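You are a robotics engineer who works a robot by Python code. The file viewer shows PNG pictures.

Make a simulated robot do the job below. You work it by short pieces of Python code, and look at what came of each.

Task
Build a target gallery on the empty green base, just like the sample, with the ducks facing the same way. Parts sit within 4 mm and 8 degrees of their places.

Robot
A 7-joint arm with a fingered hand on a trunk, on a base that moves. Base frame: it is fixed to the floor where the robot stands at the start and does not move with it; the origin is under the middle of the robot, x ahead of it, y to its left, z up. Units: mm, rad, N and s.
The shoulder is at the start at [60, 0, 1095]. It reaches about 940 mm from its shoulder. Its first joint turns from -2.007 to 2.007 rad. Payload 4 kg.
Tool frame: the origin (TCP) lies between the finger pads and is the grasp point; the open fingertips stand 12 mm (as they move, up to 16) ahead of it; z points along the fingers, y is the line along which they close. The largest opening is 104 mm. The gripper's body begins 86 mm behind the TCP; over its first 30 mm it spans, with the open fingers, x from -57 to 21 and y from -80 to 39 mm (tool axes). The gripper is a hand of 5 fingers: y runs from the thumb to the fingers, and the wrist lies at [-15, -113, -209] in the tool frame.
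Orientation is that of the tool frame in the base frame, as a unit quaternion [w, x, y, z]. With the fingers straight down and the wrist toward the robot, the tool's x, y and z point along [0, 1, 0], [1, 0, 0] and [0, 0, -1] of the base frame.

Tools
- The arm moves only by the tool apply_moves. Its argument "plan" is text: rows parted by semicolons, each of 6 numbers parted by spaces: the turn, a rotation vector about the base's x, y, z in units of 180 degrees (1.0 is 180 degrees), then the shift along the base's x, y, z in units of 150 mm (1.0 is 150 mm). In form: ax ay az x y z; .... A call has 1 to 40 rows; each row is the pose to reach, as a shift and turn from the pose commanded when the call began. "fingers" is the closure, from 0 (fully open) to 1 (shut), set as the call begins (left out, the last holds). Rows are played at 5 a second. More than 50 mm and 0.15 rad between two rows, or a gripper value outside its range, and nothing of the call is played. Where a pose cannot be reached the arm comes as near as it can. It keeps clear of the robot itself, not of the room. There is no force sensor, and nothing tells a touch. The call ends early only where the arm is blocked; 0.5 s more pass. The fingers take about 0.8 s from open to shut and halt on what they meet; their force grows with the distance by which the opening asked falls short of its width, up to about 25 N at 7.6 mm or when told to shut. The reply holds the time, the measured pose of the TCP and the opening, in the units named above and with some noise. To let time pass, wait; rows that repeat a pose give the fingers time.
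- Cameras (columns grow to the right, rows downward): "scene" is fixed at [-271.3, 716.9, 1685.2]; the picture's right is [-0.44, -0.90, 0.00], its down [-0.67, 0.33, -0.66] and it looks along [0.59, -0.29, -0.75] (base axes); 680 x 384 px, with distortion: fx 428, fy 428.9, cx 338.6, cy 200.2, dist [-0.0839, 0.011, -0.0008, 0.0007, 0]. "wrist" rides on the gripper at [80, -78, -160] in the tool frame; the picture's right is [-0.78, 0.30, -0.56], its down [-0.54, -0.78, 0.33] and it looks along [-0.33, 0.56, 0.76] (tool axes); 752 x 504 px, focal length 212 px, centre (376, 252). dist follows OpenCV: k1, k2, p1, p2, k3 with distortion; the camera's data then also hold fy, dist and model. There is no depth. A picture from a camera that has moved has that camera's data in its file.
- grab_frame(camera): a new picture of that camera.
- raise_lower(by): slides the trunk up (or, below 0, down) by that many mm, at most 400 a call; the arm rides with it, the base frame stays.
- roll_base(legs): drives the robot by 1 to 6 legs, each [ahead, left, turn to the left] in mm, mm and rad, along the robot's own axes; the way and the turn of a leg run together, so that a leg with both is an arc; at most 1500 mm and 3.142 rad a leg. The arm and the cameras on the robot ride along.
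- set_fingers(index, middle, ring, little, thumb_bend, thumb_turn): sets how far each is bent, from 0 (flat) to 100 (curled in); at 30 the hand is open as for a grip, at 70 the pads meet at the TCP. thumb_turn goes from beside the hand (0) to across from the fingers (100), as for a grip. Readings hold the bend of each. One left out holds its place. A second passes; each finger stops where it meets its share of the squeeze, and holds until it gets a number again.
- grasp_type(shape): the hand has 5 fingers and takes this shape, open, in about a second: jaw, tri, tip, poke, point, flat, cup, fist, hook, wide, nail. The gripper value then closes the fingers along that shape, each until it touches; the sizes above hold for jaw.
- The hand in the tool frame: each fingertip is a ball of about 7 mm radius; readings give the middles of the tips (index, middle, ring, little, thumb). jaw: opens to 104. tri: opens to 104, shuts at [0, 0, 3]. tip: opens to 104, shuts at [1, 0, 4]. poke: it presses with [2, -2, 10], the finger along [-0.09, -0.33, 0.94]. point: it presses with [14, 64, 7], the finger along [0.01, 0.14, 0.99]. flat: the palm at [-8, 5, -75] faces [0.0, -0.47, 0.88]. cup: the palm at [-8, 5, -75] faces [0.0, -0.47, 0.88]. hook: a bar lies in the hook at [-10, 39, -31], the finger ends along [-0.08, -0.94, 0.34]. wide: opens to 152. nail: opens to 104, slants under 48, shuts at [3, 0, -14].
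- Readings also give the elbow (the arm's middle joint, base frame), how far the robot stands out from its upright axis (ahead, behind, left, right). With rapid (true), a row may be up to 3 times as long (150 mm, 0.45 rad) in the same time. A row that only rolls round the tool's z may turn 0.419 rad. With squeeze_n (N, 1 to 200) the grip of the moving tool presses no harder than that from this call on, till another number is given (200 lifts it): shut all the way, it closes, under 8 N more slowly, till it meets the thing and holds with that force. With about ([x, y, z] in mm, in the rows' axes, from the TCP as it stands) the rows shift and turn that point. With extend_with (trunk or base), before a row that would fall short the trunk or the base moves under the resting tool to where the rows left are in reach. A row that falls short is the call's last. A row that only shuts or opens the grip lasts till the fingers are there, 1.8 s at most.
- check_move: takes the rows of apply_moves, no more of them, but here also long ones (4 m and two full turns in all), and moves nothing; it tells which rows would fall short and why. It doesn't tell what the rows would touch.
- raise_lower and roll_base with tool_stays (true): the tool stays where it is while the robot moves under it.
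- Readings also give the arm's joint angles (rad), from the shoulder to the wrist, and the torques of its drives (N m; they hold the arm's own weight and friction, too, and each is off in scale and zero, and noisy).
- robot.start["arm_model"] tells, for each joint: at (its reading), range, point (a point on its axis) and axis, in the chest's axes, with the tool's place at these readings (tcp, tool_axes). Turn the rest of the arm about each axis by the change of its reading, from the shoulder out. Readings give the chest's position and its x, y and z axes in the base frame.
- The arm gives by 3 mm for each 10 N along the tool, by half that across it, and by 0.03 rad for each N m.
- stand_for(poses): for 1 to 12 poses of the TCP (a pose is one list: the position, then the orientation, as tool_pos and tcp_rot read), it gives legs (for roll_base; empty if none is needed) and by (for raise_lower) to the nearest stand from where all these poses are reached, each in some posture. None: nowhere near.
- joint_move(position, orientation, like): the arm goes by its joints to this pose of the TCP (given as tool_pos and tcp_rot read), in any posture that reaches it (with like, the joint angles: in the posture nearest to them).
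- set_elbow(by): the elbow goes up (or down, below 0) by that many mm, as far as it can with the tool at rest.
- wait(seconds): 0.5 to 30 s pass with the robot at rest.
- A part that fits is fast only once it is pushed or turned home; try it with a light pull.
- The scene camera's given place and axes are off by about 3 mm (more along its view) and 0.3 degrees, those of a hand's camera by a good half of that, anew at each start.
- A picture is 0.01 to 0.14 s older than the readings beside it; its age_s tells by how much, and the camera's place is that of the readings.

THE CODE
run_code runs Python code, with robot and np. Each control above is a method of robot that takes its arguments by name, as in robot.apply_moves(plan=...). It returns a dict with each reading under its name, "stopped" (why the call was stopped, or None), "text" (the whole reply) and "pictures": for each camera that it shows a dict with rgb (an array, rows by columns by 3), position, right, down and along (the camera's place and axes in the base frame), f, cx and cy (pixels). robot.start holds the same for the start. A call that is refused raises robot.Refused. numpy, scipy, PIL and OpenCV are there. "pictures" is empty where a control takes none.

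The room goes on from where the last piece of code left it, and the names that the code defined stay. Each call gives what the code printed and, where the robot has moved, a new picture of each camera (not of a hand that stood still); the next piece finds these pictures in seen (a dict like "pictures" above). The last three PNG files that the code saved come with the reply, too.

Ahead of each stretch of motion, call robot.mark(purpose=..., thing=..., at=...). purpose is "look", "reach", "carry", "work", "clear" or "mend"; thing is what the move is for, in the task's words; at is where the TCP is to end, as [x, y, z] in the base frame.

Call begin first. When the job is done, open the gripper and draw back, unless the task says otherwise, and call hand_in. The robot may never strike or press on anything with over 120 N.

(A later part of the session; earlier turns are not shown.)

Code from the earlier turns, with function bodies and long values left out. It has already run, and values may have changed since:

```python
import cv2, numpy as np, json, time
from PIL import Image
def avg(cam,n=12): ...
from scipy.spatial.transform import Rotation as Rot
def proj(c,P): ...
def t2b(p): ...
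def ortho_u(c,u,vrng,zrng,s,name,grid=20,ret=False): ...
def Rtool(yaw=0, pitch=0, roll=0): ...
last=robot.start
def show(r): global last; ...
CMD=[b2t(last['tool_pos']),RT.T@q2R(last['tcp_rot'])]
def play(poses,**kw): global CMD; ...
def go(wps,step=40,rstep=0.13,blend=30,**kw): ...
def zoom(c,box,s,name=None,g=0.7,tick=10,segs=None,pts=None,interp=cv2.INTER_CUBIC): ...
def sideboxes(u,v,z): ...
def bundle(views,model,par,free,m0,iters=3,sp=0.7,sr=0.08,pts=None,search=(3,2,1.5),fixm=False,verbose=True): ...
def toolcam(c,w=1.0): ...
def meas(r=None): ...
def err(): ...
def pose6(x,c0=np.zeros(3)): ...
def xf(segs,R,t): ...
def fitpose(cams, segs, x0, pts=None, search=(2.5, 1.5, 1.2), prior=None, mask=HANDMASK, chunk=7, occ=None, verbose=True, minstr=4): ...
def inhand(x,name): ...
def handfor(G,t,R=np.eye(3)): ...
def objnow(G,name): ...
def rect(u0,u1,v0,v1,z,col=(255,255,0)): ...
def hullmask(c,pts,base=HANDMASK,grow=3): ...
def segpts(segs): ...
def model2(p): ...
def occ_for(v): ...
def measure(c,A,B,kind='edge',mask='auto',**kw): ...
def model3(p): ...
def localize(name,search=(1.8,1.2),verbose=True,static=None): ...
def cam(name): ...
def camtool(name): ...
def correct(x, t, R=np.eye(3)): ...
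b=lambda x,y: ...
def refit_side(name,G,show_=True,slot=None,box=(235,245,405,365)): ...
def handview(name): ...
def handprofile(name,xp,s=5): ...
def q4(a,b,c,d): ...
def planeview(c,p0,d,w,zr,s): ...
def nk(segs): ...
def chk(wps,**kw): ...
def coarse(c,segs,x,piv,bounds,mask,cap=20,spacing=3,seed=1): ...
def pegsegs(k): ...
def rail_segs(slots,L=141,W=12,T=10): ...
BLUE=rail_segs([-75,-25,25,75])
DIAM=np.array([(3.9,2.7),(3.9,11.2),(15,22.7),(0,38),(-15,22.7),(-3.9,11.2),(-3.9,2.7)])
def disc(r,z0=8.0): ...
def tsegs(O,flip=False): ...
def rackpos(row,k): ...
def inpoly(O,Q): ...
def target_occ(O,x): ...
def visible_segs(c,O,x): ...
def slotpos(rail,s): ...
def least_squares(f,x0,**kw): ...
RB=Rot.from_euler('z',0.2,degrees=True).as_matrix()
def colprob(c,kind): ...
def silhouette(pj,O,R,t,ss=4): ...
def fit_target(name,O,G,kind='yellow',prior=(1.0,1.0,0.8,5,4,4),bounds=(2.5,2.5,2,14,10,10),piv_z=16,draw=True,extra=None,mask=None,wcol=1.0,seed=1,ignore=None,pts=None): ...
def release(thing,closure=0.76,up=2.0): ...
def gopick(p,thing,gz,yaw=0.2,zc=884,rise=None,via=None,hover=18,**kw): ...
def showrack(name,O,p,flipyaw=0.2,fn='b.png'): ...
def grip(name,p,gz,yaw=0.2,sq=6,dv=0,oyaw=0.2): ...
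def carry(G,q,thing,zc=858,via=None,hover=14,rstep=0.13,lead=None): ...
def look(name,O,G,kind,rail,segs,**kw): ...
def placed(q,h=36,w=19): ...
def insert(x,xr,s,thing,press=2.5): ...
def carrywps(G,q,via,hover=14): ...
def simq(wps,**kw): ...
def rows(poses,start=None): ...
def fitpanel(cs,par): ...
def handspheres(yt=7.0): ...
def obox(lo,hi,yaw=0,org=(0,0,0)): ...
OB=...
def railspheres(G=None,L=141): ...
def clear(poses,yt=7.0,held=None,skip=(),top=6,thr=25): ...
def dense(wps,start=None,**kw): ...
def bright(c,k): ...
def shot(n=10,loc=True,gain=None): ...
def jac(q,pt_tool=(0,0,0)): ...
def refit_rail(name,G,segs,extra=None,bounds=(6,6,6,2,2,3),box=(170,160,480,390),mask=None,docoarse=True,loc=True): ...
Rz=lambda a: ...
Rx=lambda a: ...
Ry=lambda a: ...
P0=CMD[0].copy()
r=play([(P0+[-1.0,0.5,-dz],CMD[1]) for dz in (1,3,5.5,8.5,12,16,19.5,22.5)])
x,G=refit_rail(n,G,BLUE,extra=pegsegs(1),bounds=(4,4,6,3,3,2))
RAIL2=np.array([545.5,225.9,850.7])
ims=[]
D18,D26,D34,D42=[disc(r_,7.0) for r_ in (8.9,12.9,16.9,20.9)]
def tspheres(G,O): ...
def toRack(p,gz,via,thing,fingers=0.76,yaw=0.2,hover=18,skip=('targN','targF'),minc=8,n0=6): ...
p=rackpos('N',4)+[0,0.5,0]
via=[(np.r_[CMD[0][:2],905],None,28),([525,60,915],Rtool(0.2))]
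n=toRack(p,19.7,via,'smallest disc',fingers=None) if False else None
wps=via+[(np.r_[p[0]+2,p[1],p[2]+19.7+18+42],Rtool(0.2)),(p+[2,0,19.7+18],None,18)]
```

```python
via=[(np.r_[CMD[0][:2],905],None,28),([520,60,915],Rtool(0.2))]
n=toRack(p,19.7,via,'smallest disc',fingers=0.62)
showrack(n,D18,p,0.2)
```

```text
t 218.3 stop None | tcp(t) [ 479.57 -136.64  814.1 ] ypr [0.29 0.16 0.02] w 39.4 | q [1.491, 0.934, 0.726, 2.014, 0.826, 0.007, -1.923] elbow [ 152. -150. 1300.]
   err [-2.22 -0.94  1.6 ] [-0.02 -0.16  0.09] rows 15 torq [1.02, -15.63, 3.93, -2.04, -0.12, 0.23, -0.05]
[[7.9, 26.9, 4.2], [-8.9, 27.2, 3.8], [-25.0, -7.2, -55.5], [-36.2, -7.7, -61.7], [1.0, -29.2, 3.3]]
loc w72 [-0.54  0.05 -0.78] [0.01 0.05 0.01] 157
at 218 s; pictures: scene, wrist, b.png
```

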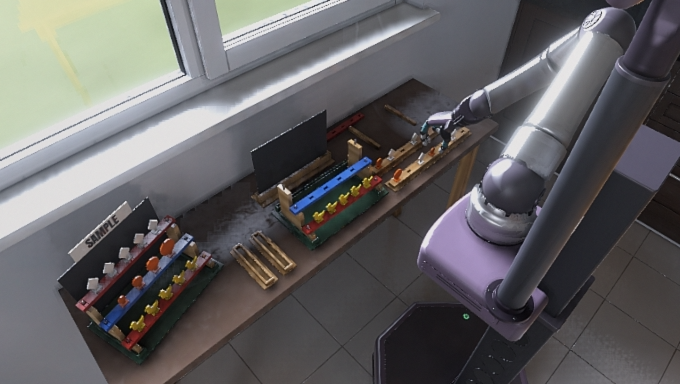

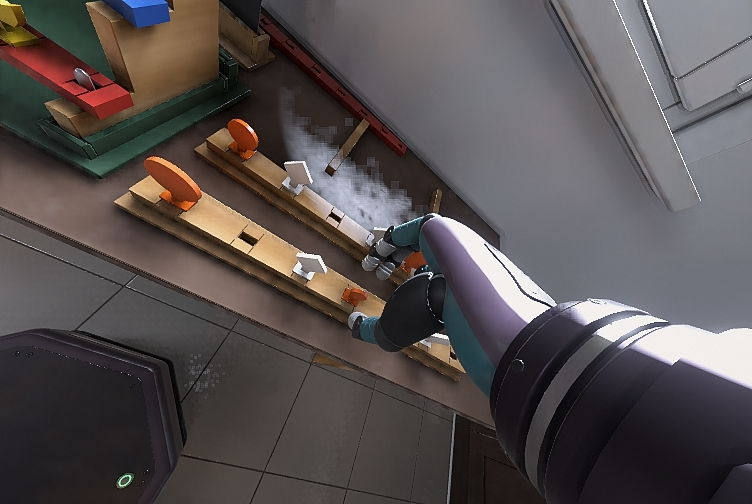

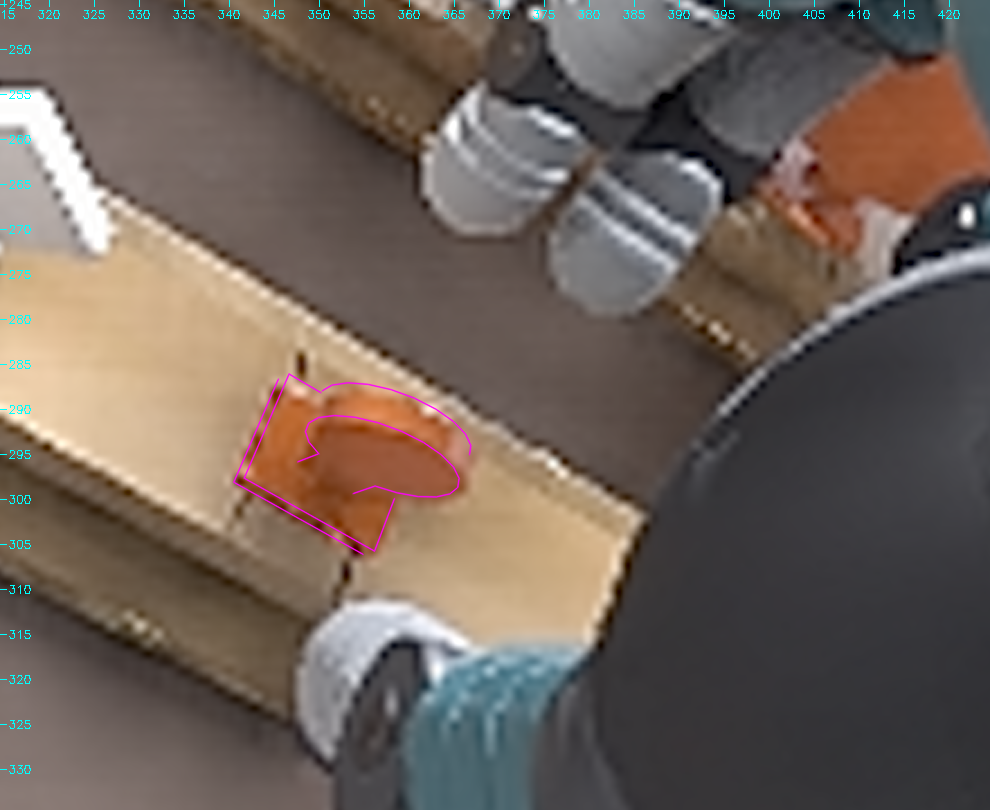

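```python
def grip(name,p,gz,yaw=0.2,sq=6,dv=0,oyaw=0.2,**kw):
    P,Rh=camtool(name); ydir=Rh[:,1]; want=p+[0,dv,gz]+0.9*ydir*[1,1,0]
    d=want-P; d[2]-=0.6; print('shift',d)
    go([(CMD[0]+d*[1,1,0.6],None,8),(CMD[0]+d,None,6)],blend=2,**kw)
    r=play([(CMD[0],CMD[1])],fingers=1.0,squeeze_n=sq); print(r['fingertips'],r['bend'])
    n=shot(); G=inhand(np.r_[p,0,0,oyaw],n); print('in hand',G[1]); return G,n
G,n=grip(n,p,19.7,dv=-0.2,fingers=0.76)
x,G_=fit_target(n,D18,G,kind='orange')
```

```text
shift [  1.77   0.82 -19.32]
t 219.6 stop None | tcp(t) [ 482.39 -134.57  794.5 ] ypr [0.29 0.16 0.02] w 22.4 | q [1.504, 1.021, 0.75, 1.998, 0.787, -0.054, -1.939] elbow [ 151. -167. 1276.]
   err [-1.17  0.31  1.32] [-0.02 -0.16  0.09] rows 4 torq [0.74, -15.89, 4.25, -1.51, -0.06, 0.23, -0.02]
t 221.5 stop None | tcp(t) [ 482.11 -134.48  794.5 ] ypr [0.29 0.16 0.02] w 0.0 | q [1.503, 1.021, 0.75, 1.998, 0.789, -0.054, -1.939] elbow [ 149. -165. 1279.]
   err [-1.45  0.39  1.32] [-0.02 -0.16  0.09] rows 1 torq [0.35, -16.27, 4.31, -1.93, -0.07, 0.33, 0.01]
[[9.0, 5.3, 4.4], [-7.9, 7.0, 3.7], [-24.8, -6.8, -61.5], [-35.5, -6.6, -67.0], [0.1, -7.4, 3.0]] [70.0, 70.0, 99.0, 100.0, 70.0, 100.0]
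loc w73 [-0.17 -0.25 -0.89] [0.01 0.04 0.03] 140
in hand [-0.99 -2.38 18.56]
target [ 475.86 -132.14  777.3    17.36   18.58    3.49] change [ 1.23 -0.97  0.96 17.32 18.61  3.3 ] score [-28.1 305.1   9.6] tab tip [ 472.96 -129.59  769.18]
at 221 s; pictures: scene, wrist, a.png
```

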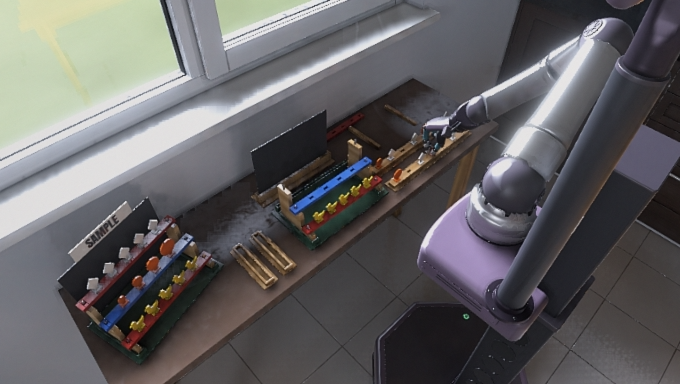

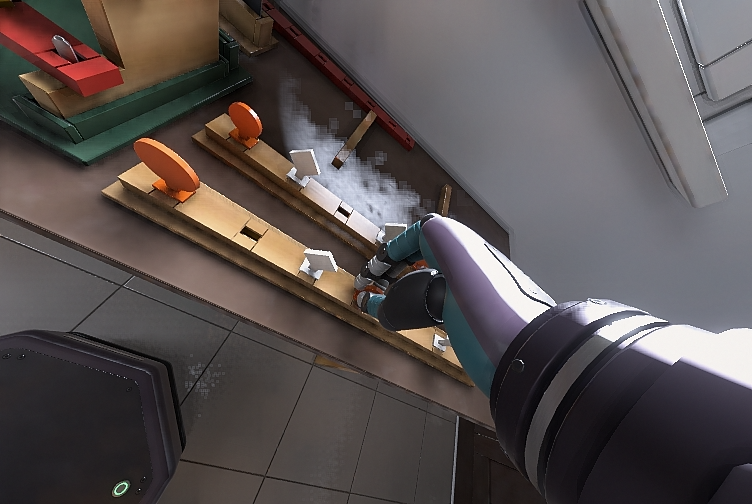

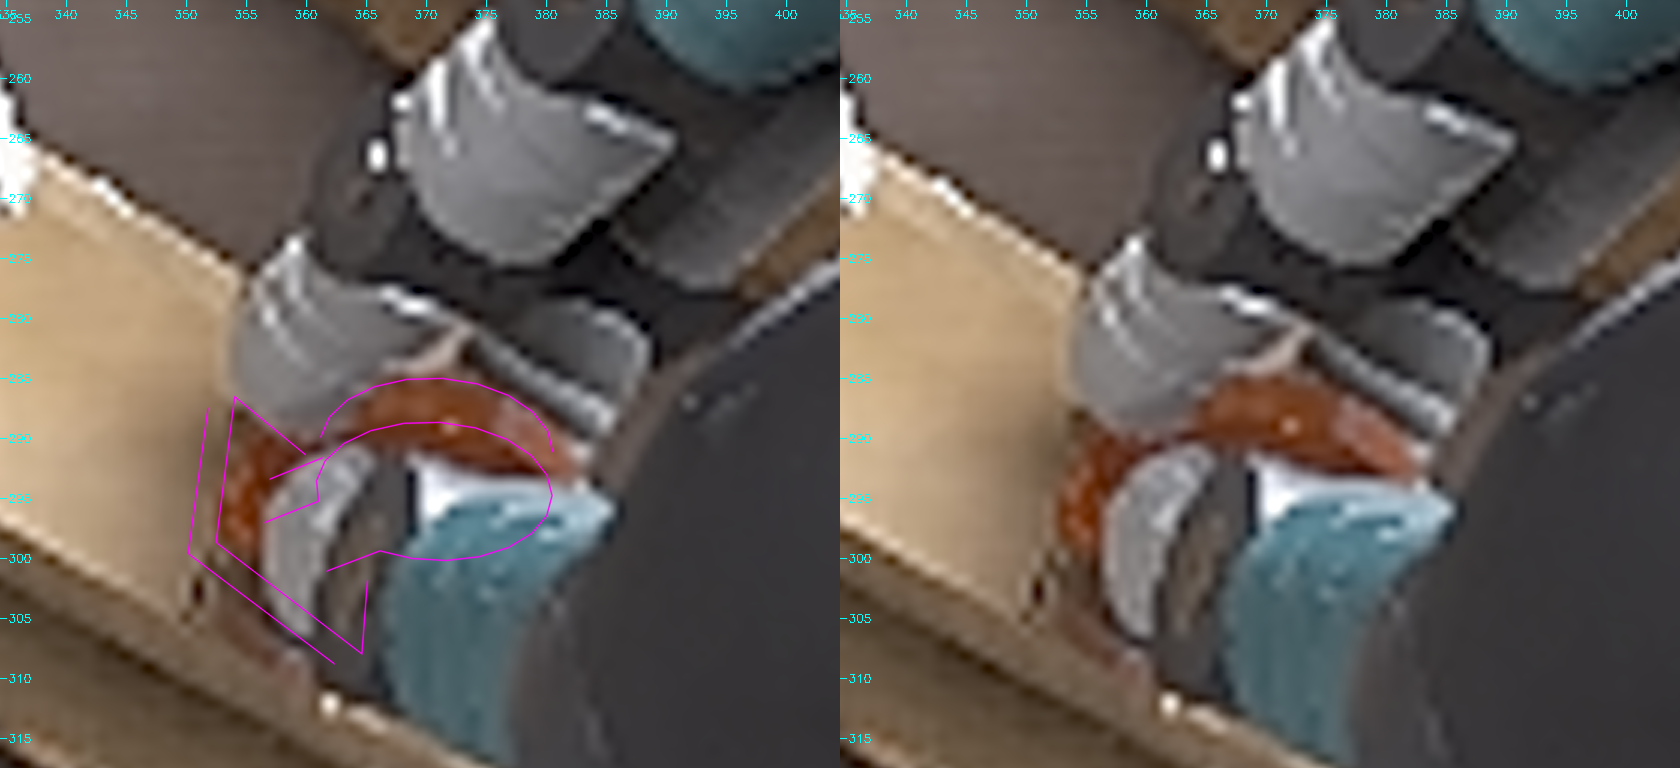

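```python
def carry2(G,O,q,thing,via,hover=14,rstep=0.13,skip=('targN','targF','racks'),rise=75):
    wps=[(CMD[0]+[0,0,13],None,6),(CMD[0]+[0,0,rise],None,25)]+via+[handfor(G,q+[1.8,0,hover+42],RB),handfor(G,q+[1.8,0,hover],RB)+(14,)]
    clear(dense(wps,blend=25),7,tspheres(G,O),skip=skip,thr=15)
    if not chk(wps,blend=25,rstep=rstep): raise Exception('unreachable')
    return wps
def run(wps,G,q,thing,rstep=0.13):
    robot.mark(purpose='carry',thing=thing,at=t2b(handfor(G,q,RB)[0]).tolist())
    r=go(wps,blend=25,rstep=rstep); print(r['fingertips'],r['bend']); return shot()
q=slotpos(RAIL2,75)
wps=carry2(G,D18,q,'',[handfor(G,[522,50,895],RB)])
n=run(wps,G,q,'smallest disc to the blue rail')
x,G,xr=look(n,D18,G,'orange',RAIL2,BLUE); print(x,xr,G[1])
```

```text
rail2 (3.7, 'held', [549, 302, 883])
t 226.8 stop None | tcp(t) [548.83 299.97 881.3 ] ypr [0.29 0.16 0.02] w 0.0 | q [0.349, 0.806, 0.984, 2.119, 1.227, -0.829, -1.197] elbow [ 366.   43. 1337.]
   err [-0.54 -1.93 -1.97] [-0.02 -0.03 -0.02] rows 20 torq [0.83, -14.84, 3.48, -3.11, -0.65, -0.26, -0.03]
[[8.6, 3.4, 3.6], [-9.1, 5.9, 3.9], [-25.6, -3.6, -64.7], [-37.3, -5.0, -70.9], [0.3, -4.4, 3.3]] [71.0, 70.0, 100.0, 100.0, 70.0, 100.0]
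loc w74 [-0.13  0.74  0.07] [-0.03  0.01  0.04] 98
fit [545.48 225.85 850.76   0.03  -0.08   0.15] sd [0.08 0.12 0.13 0.09 0.27 0.05] n [62] rms 0.5
target [545.2  294.23 862.97 -12.76  -2.6   -2.4 ] change [ -2.31  -2.3   -0.09 -12.69  -2.59  -2.61] score [-9.3 46.3  4.5] tab tip [545.56 292.24 854.21]
[545.2  294.23 862.97 -12.76  -2.6   -2.4 ] [545.48 225.85 850.76   0.03  -0.08   0.15] [-6.81 -4.09 18.24]
at 227 s; pictures: scene, wrist, a.png
```

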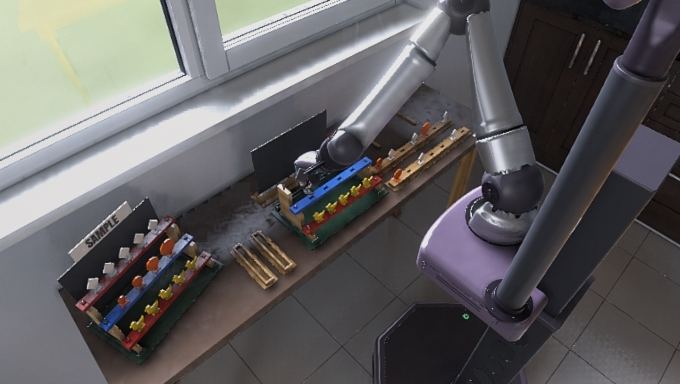

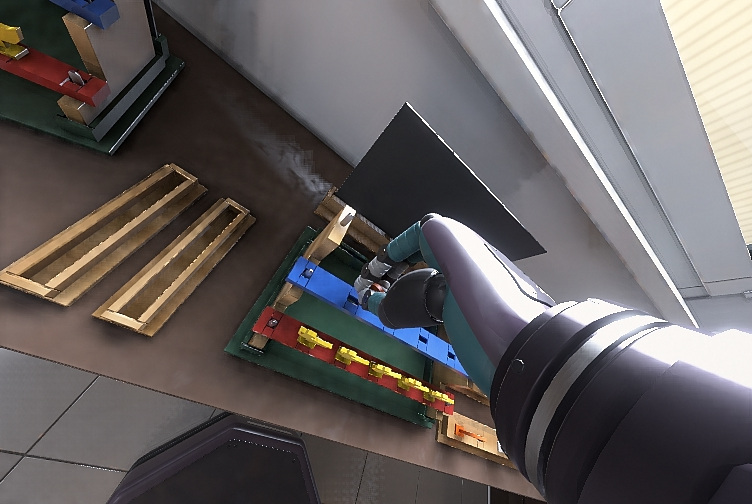

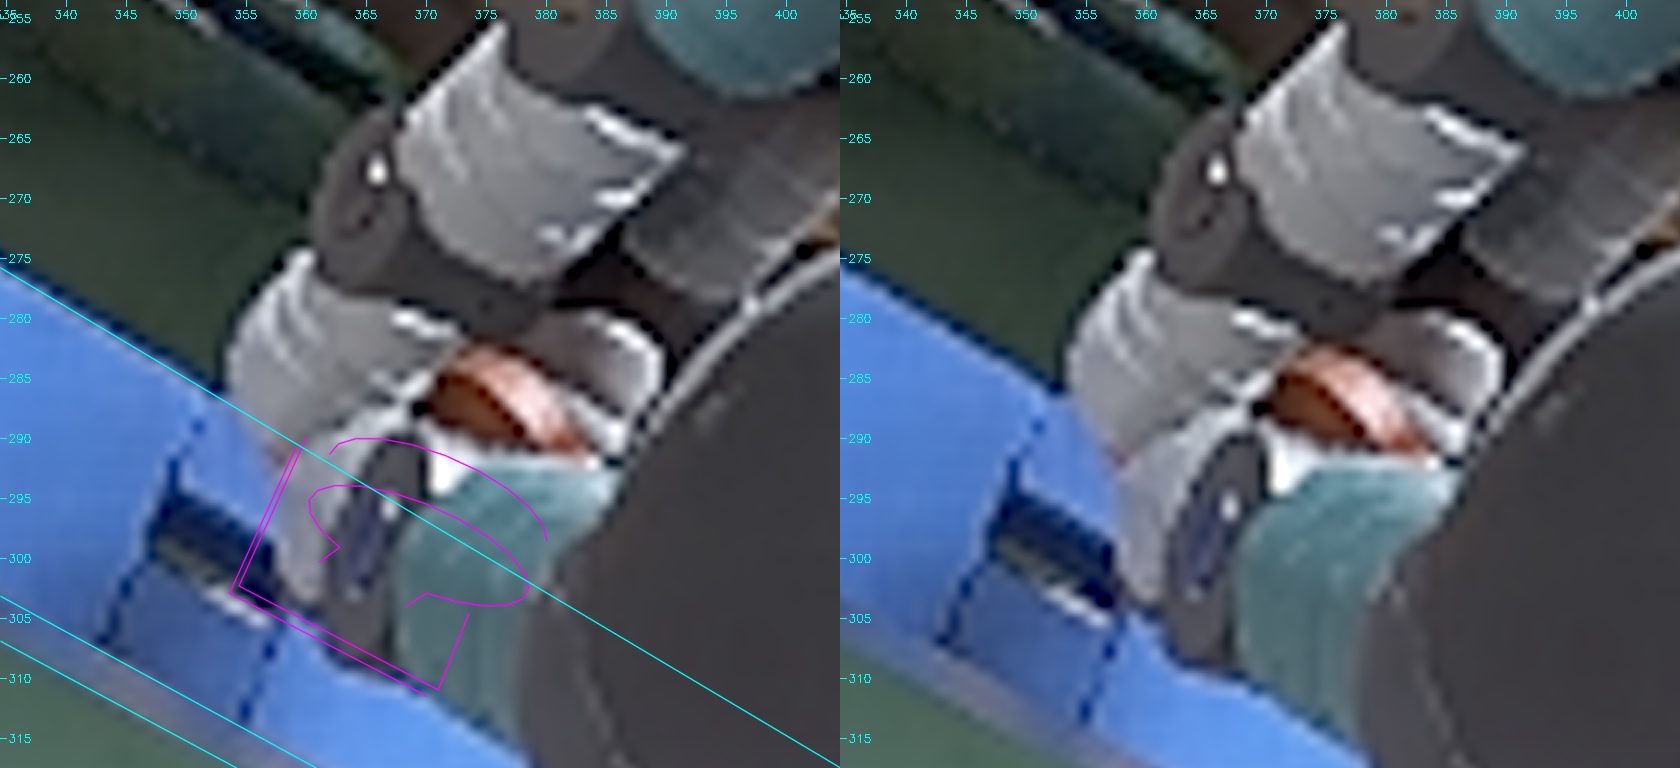

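```python
n=shot(n=30); c=cam(n); P,Rh=camtool(n)
a=zoom(c,(345,275,395,312),26,None,tick=2,g=0.7,interp=cv2.INTER_LANCZOS4); Image.fromarray(a).save('a.png')
sc=avg('scene',30); uv=proj(sc,t2b(P)); print(uv)
zoom(sc,(int(uv[0])-22,int(uv[1])-20,int(uv[0])+22,int(uv[1])+16),26,'b.png',tick=5,pts=[P,P+[0,0,-18]],g=0.6)
f=c['f32']; o=(f[...,0]-f[...,2])
print(np.round(o[286:298,353:363]).astype(int))
```

```text
loc w75 [-0.13  0.74  0.07] [-0.03  0.01  0.04] 98
[311.14 187.15]
[[ -49  -34  -22  -15  -13  -13  -12  -11   -9   -8]
 [ -87  -61  -34  -18  -13  -12  -11  -10   -9   -8]
 [-116  -89  -54  -27  -15  -11  -10   -9   -9   -8]
 [-128 -111  -79  -45  -21  -11  -10  -10  -11  -12]
 [-131 -124 -102  -65  -28  -10   -9  -13  -16  -17]
 [-133 -130 -117  -81  -34   -8   -8  -16  -20  -22]
 [-133 -133 -125  -96  -49  -17  -14  -21  -24  -24]
 [-134 -134 -130 -110  -72  -38  -26  -25  -26  -24]
 [-131 -134 -132 -120  -90  -55  -34  -28  -26  -24]
 [-117 -128 -132 -126 -100  -61  -36  -28  -26  -23]
 [ -89 -108 -123 -124 -101  -61  -35  -27  -24  -22]
 [ -60  -78  -99 -110  -93  -57  -33  -26  -22  -20]]
at 227 s; pictures: a.png, b.png
```

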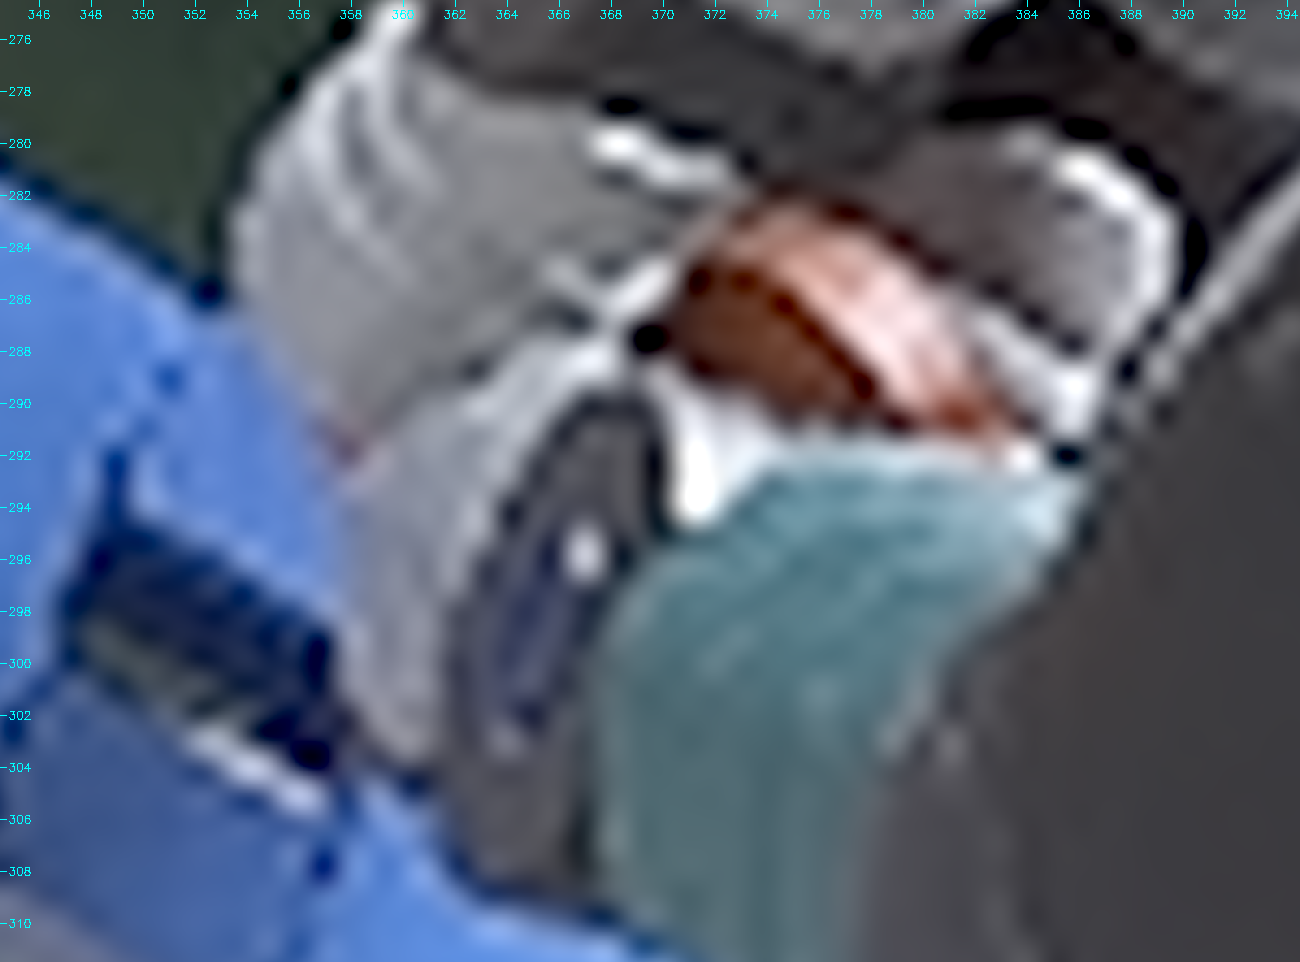

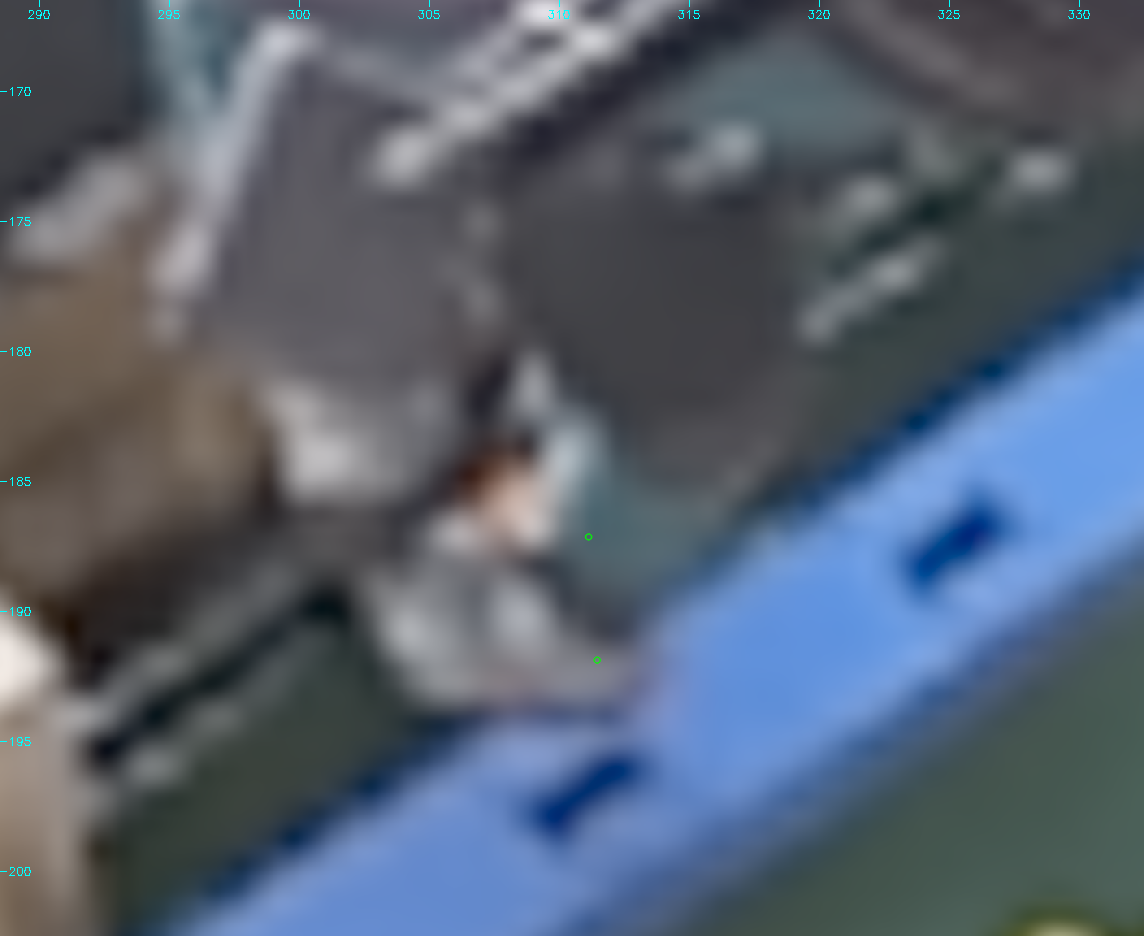

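```python
def pjt(X): return proj(c,t2b(P+np.array(X)@Rh.T))
front=np.array([(371.0,285.0),(372.6,284.7),(374.6,285.4),(376.6,287.1),(378.3,289.0),(379.6,290.6)])
back=np.array([(372.8,283.0),(375,282.2),(377.5,282.9),(380,285.2),(382,287.9),(383.8,290.6)])
tips=np.array(last['fingertips'])
th=np.linspace(0,2*np.pi,360)
def frame(yaw,tilt):
    Rm=Rot.from_euler('z',yaw,degrees=True).as_matrix()@Rot.from_euler('x',tilt,degrees=True).as_matrix(); return Rm
def res(p,wc=1.0):
    C=p[:3]; Rm=frame(p[3],p[4]); out=[]
    for pts_,s in ((front,-2),(back,2)):
        X=C+np.c_[8.9*np.cos(th),np.full(360,s),8.9*np.sin(th)]@Rm.T; uv=pjt(X)
        d=np.linalg.norm(uv[None]-pts_[:,None],axis=2).min(1); out+=list(d/0.35)
    def sd(q):
        l=Rm.T@(q-C); a=np.hypot(l[0],l[2])-8.9; b=abs(l[1])-2; return np.hypot(max(a,0),max(b,0))+min(max(a,b),0)
    out+=[wc*(sd(tips[4])-5.2)/0.8,wc*(sd(tips[1])-5.2)/0.8,wc*min(sd(tips[0])-5,0)/0.8]
    return np.array(out)
sols=[]
for y0 in (-20,0,20,40,55):
    for z0 in (-3,3):
        s=least_squares(res,np.array([-4,1,z0,y0,0.])); sols.append((round(s.cost,2),s.x.round(1).tolist()))
for s in sorted(sols): print(s)
pb=np.array(sorted(sols)[0][1]); Rm=frame(pb[3],pb[4]); print([ (Rm.T@(q-pb[:3])).round(1) for q in tips[[0,1,4]]])
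ims=[]
for roll in (-15,0,15):
    Ro=Rm@Rot.from_euler('y',roll,degrees=True).as_matrix()@np.array([[0,1,0],[1,0,0],[0,0,-1.]]); to=pb[:3]-Ro@[0,0,15.9]
    xx=objnow((Ro,to),n); print(roll,xx)
    ims.append(zoom(c,(345,275,395,315),11,None,tick=5,segs=nk(xf(tsegs(D18),*pose6(xx)))))
Image.fromarray(np.hstack(ims)).save('a.png')
```

```text
(np.float64(2.55), [-4.9, -0.1, -3.2, 34.2, -4.1])
(np.float64(2.55), [-4.9, -0.1, -3.2, 34.2, -4.1])
(np.float64(2.55), [-4.9, -0.1, -3.2, 34.2, -4.1])
(np.float64(2.56), [-4.9, -0.2, -3.2, 33.9, -4.2])
(np.float64(2.6), [-4.9, -0.3, -3.6, 34.1, -4.8])
(np.float64(2.61), [-4.8, -0.3, -3.7, 34.0, -5.1])
(np.float64(2.61), [-4.8, -0.3, -3.7, 34.0, -5.1])
(np.float64(2.63), [-4.9, -0.1, -2.9, 33.5, -3.4])
(np.float64(2.65), [-5.0, -0.0, -2.8, 33.5, -3.1])
(np.float64(5.29), [-4.9, 0.7, -0.8, 29.6, 3.0])
[array([13.1, -5.2,  6.4]), array([-0.1,  6.8,  7.6]), array([ 1.9, -6.9,  6. ])]
-15 [547.77 292.14 869.11 -15.77   0.3  -34.23]
0 [550.1  295.53 868.57  -1.22  -4.16 -33.87]
15 [552.36 298.97 869.12  13.33  -8.56 -33.11]
at 227 s; pictures: a.png
```

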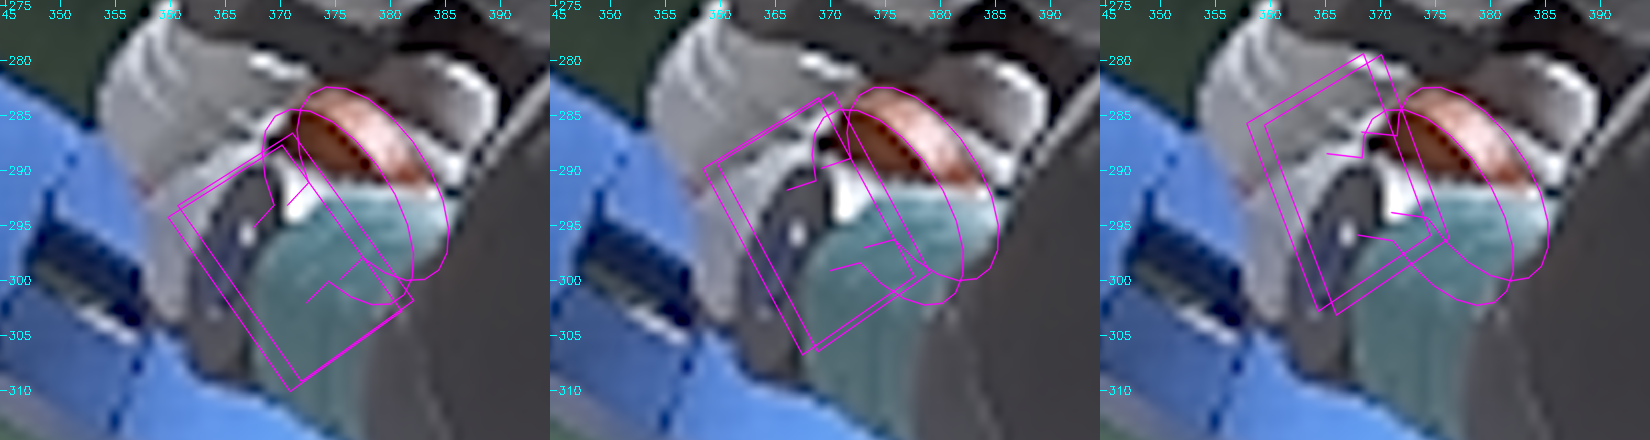

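```python
Ro=Rm@Rot.from_euler('y',-4,degrees=True).as_matrix()@np.array([[0,1,0],[1,0,0],[0,0,-1.]]); G=(Ro,pb[:3]+[0,0,0.7]-Ro@[0,0,15.9])
x=objnow(G,n); print(x)
t1=correct(x,q+[0,0,15],RB); print(t1[0])
clear([t1,(t1[0]-[0,0,15],t1[1])],20,thr=20)
if chk([t1],rstep=0.1):
    robot.mark(purpose='mend',thing='smallest disc, twisted in the fingers',at=t2b(t1[0]).tolist())
    r=go([t1],rstep=0.1); print(r['fingertips'],r['bend'])
    n=shot(20); c=cam(n); zoom(c,(345,270,395,315),22,'a.png',tick=2,segs=nk(xf(tsegs(D18),*pose6(objnow(G,n)))))
```

```text
[549.48 294.61 867.91  -5.1   -2.97 -34.  ]
[542.22 305.78 881.7 ]
    rail2 (4.3, 'finger', [542, 306, 867])
    sideL (7.4, 'finger', [542, 306, 867])
    pegL (14.1, 'finger', [542, 306, 867])
    pegL1 (17.3, 'finger', [542, 306, 867])
t 228.9 stop None | tcp(t) [540.4  305.97 883.3 ] ypr [34.68 -1.2  -5.53] w 0.0 | q [0.49, 0.742, 0.873, 2.091, 1.36, -0.18, -1.892] elbow [ 337.   23. 1352.]
   err [-1.82  0.19  1.6 ] [-0.14 -0.05  0.1 ] rows 8 torq [0.14, -14.48, 3.11, -3.9, -0.1, 0.49, -0.04]
[[8.6, 3.4, 3.6], [-9.1, 5.9, 3.9], [-25.6, -3.6, -64.7], [-37.3, -5.0, -70.9], [0.3, -4.4, 3.3]] [71.0, 70.0, 100.0, 100.0, 70.0, 100.0]
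loc w76 [0.19 0.14 0.2 ] [ 0.08  0.01 -0.05] 107
at 229 s; pictures: scene, wrist, a.png
```

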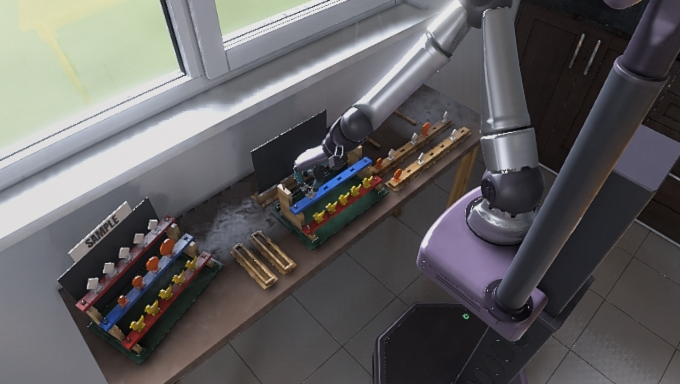

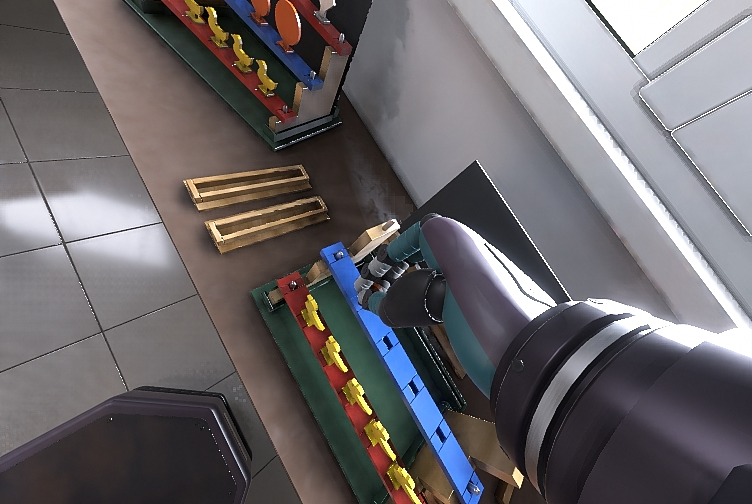

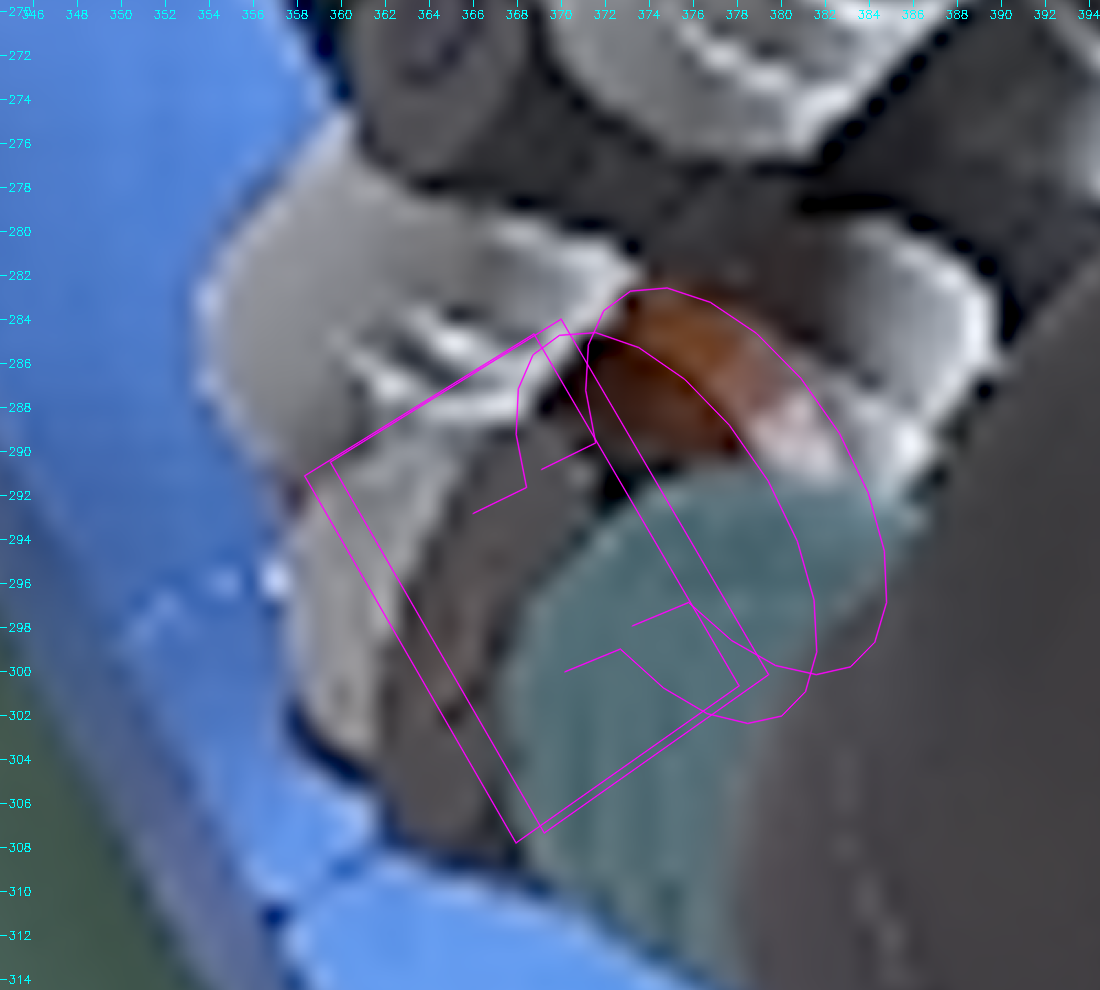

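```python
sc=avg('scene',30); P,Rh=camtool(n); uv=proj(sc,t2b(P)); x=objnow(G,n); print(x)
box=(int(uv[0])-16,int(uv[1])-12,int(uv[0])+16,int(uv[1])+18)
Image.fromarray(np.hstack([zoom(sc,box,24,None,tick=5,segs=nk(xf(tsegs(D18),*pose6(x)))+nk(xf(BLUE,RB,RAIL2)),g=0.6),zoom(sc,box,24,None,tick=5,g=0.6)])).save('b.png')
```

```text
[543.48 301.78 869.22  -0.02   0.05   0.22]
at 229 s; pictures: b.png
```

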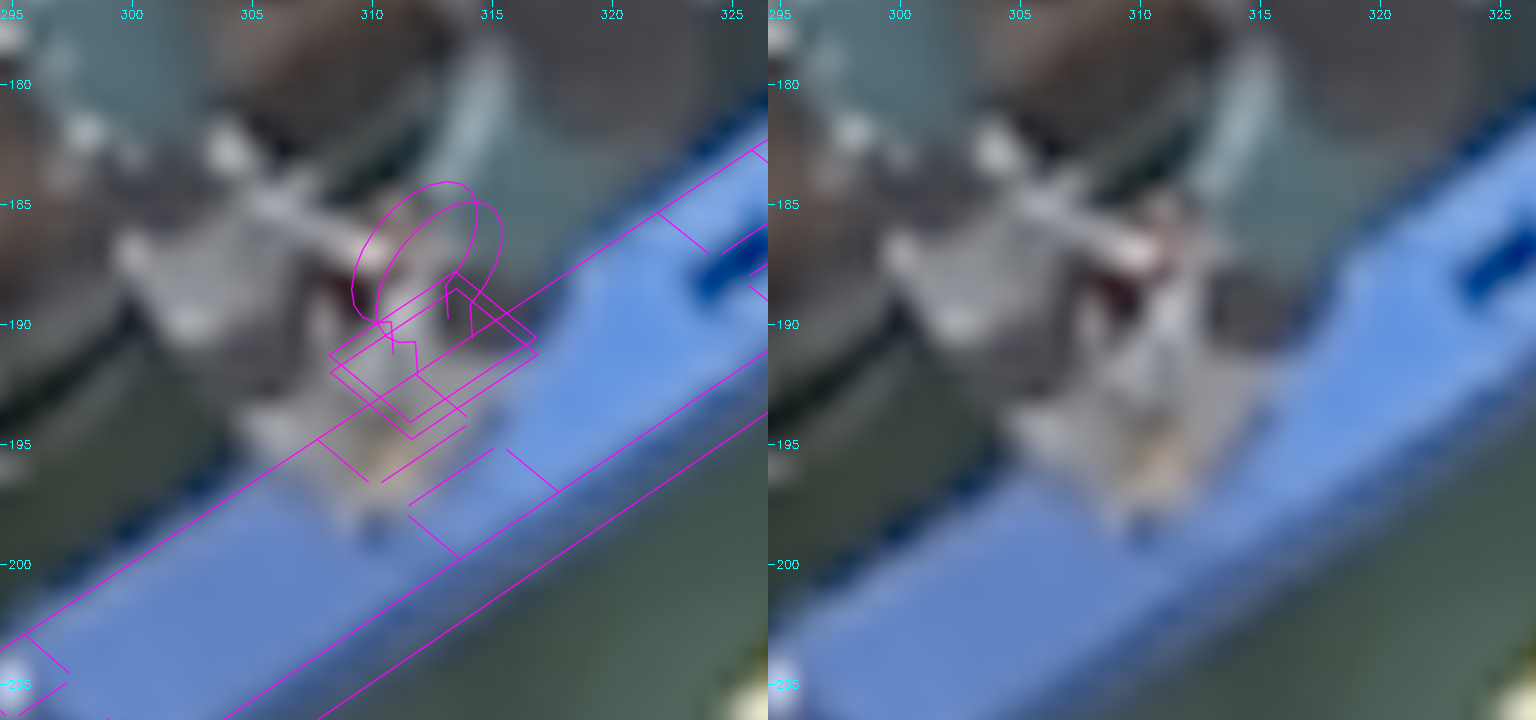

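```python
t1=correct(x,q+[0.3,0,12],RB)
r=go([t1+(4,)])
r=robot.set_fingers(index=57); show(r); print(r['fingertips'],r['bend'])
n=shot(20); c=cam(n); x=objnow(G,n); print(x)
box=(345,270,395,315)
Image.fromarray(np.hstack([zoom(c,box,16,None,tick=2,segs=nk(xf(tsegs(D18),*pose6(x)))),zoom(c,box,16,None,tick=2)])).save('a.png')
```

```text
t 229.7 stop None | tcp(t) [544.28 306.36 877.3 ] ypr [34.68 -1.2  -5.53] w 0.0 | q [0.496, 0.77, 0.878, 2.082, 1.316, -0.194, -1.868] elbow [ 343.   16. 1346.]
   err [0.01 1.47 2.12] [-0.16 -0.01  0.12] rows 2 torq [0.95, -13.12, 2.45, -3.15, -0.28, 0.17, -0.01]
t 230.5 stop None | tcp(t) [543.68 305.08 876.7 ] ypr [34.43 -1.15 -5.67] w 0.4 | q [0.496, 0.771, 0.876, 2.082, 1.314, -0.195, -1.868] elbow [ 344.   13. 1346.]
[[8.7, 9.2, 4.1], [-9.1, 5.9, 3.9], [-25.6, -3.6, -64.7], [-37.3, -5.0, -70.9], [0.2, -4.2, 2.8]] [69.0, 70.0, 100.0, 100.0, 70.0, 100.0]
loc w77 [-0.24 -0.17  0.04] [-0.03  0.03  0.08] 102
[546.24 300.51 862.74  -0.     0.08   0.12]
at 231 s; pictures: scene, wrist, a.png
```

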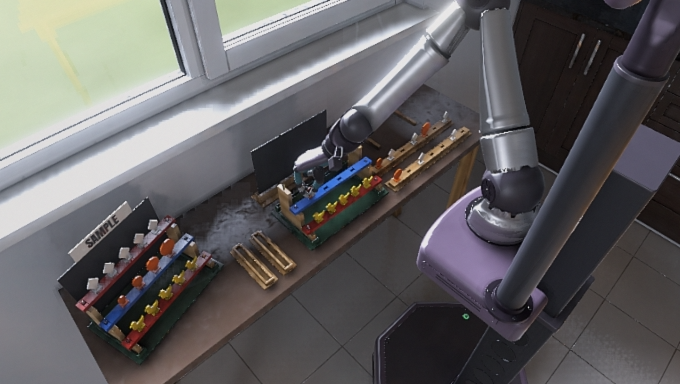

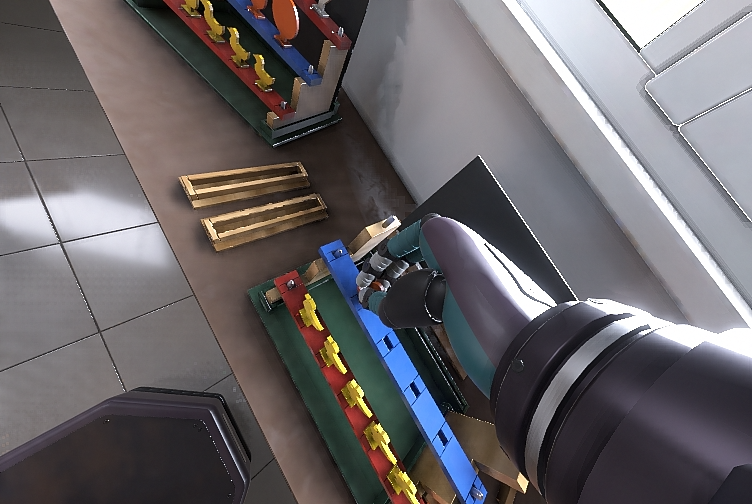

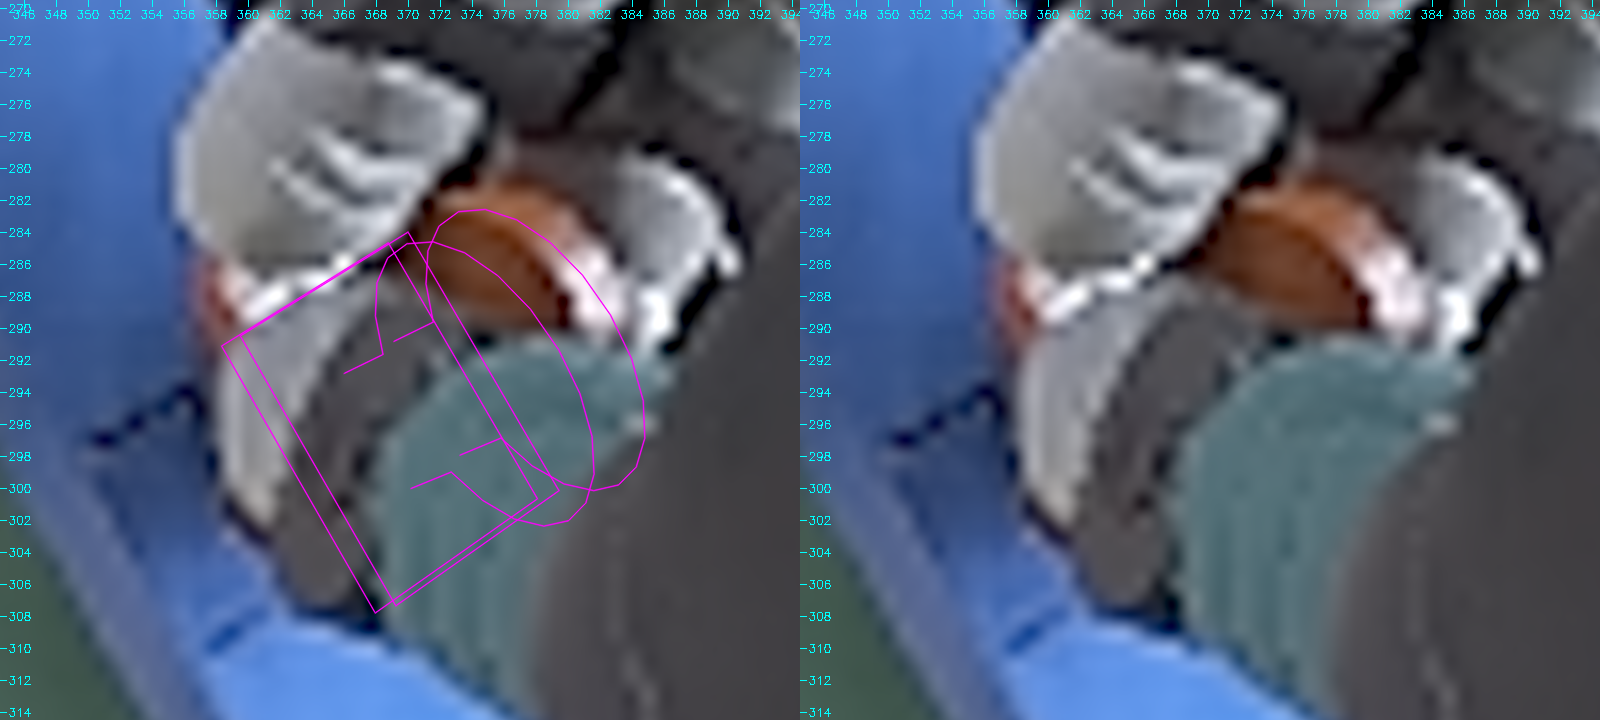

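```python
print(r['text'][:600])
n=shot(20); c=cam(n)
zoom(c,box,22,'a.png',tick=2)
```

```text
t: 230.5
tool_pos: [432.3, 449.2, 876.7]
tcp_rot: [-0.05, 0.332, 0.942, 0.007]
grip_width: 0.4
shape: fingers
bend: [69.0, 70.0, 100.0, 100.0, 70.0, 100.0]
fingertips: [[8.7, 9.2, 4.1], [-9.1, 5.9, 3.9], [-25.6, -3.6, -64.7], [-37.3, -5.0, -70.9], [0.2, -4.2, 2.8]]
joint angles: [0.496, 0.771, 0.876, 2.082, 1.314, -0.195, -1.868]
joint torques: [0.23, -13.95, 3.08, -2.56, -0.11, 0.34, -0.02]
elbow: [325.4, 112.3, 1346.1]
trunk travel left (down, up): [-675.0, 315.0]
robot x, y, heading: [28.6, 144.6, 0.302]
stands out: [536.0, 276.0, 276.0, 276.0]
chest position: [29.9, 145.1, 1095.4]
chest ax
loc w78 [-0.24 -0.17  0.04] [-0.03  0.03  0.08] 102
at 231 s; pictures: a.png
```

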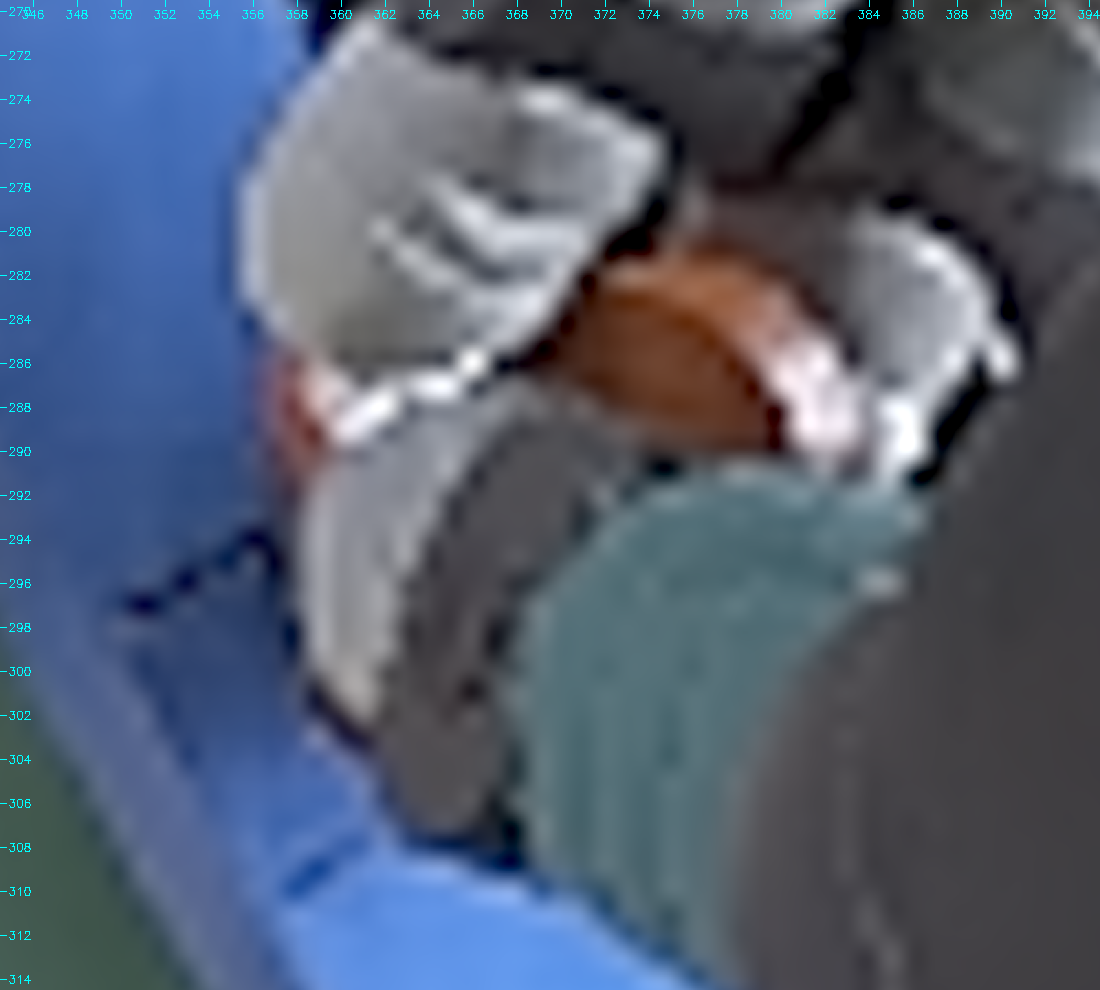

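```python
r=robot.wait(seconds=1.0); show(r); print(r['fingertips'],r['bend'])
n=shot(20); c=cam(n); box=(345,262,395,312)
zoom(c,box,22,'a.png',tick=2)
```

```text
t 231.5 stop None | tcp(t) [543.62 305.2  876.8 ] ypr [34.68 -1.2  -5.53] w 1.3 | q [0.496, 0.771, 0.876, 2.082, 1.314, -0.195, -1.868] elbow [ 344.   13. 1346.]
[[8.5, 10.1, 4.0], [-9.1, 5.9, 3.9], [-25.6, -3.6, -64.7], [-37.3, -5.0, -70.9], [0.2, -4.2, 2.8]] [68.0, 70.0, 100.0, 100.0, 70.0, 100.0]
loc w79 [-0.19  0.08  0.22] [ 0.07  0.04 -0.08] 101
at 232 s; pictures: scene, wrist, a.png
```

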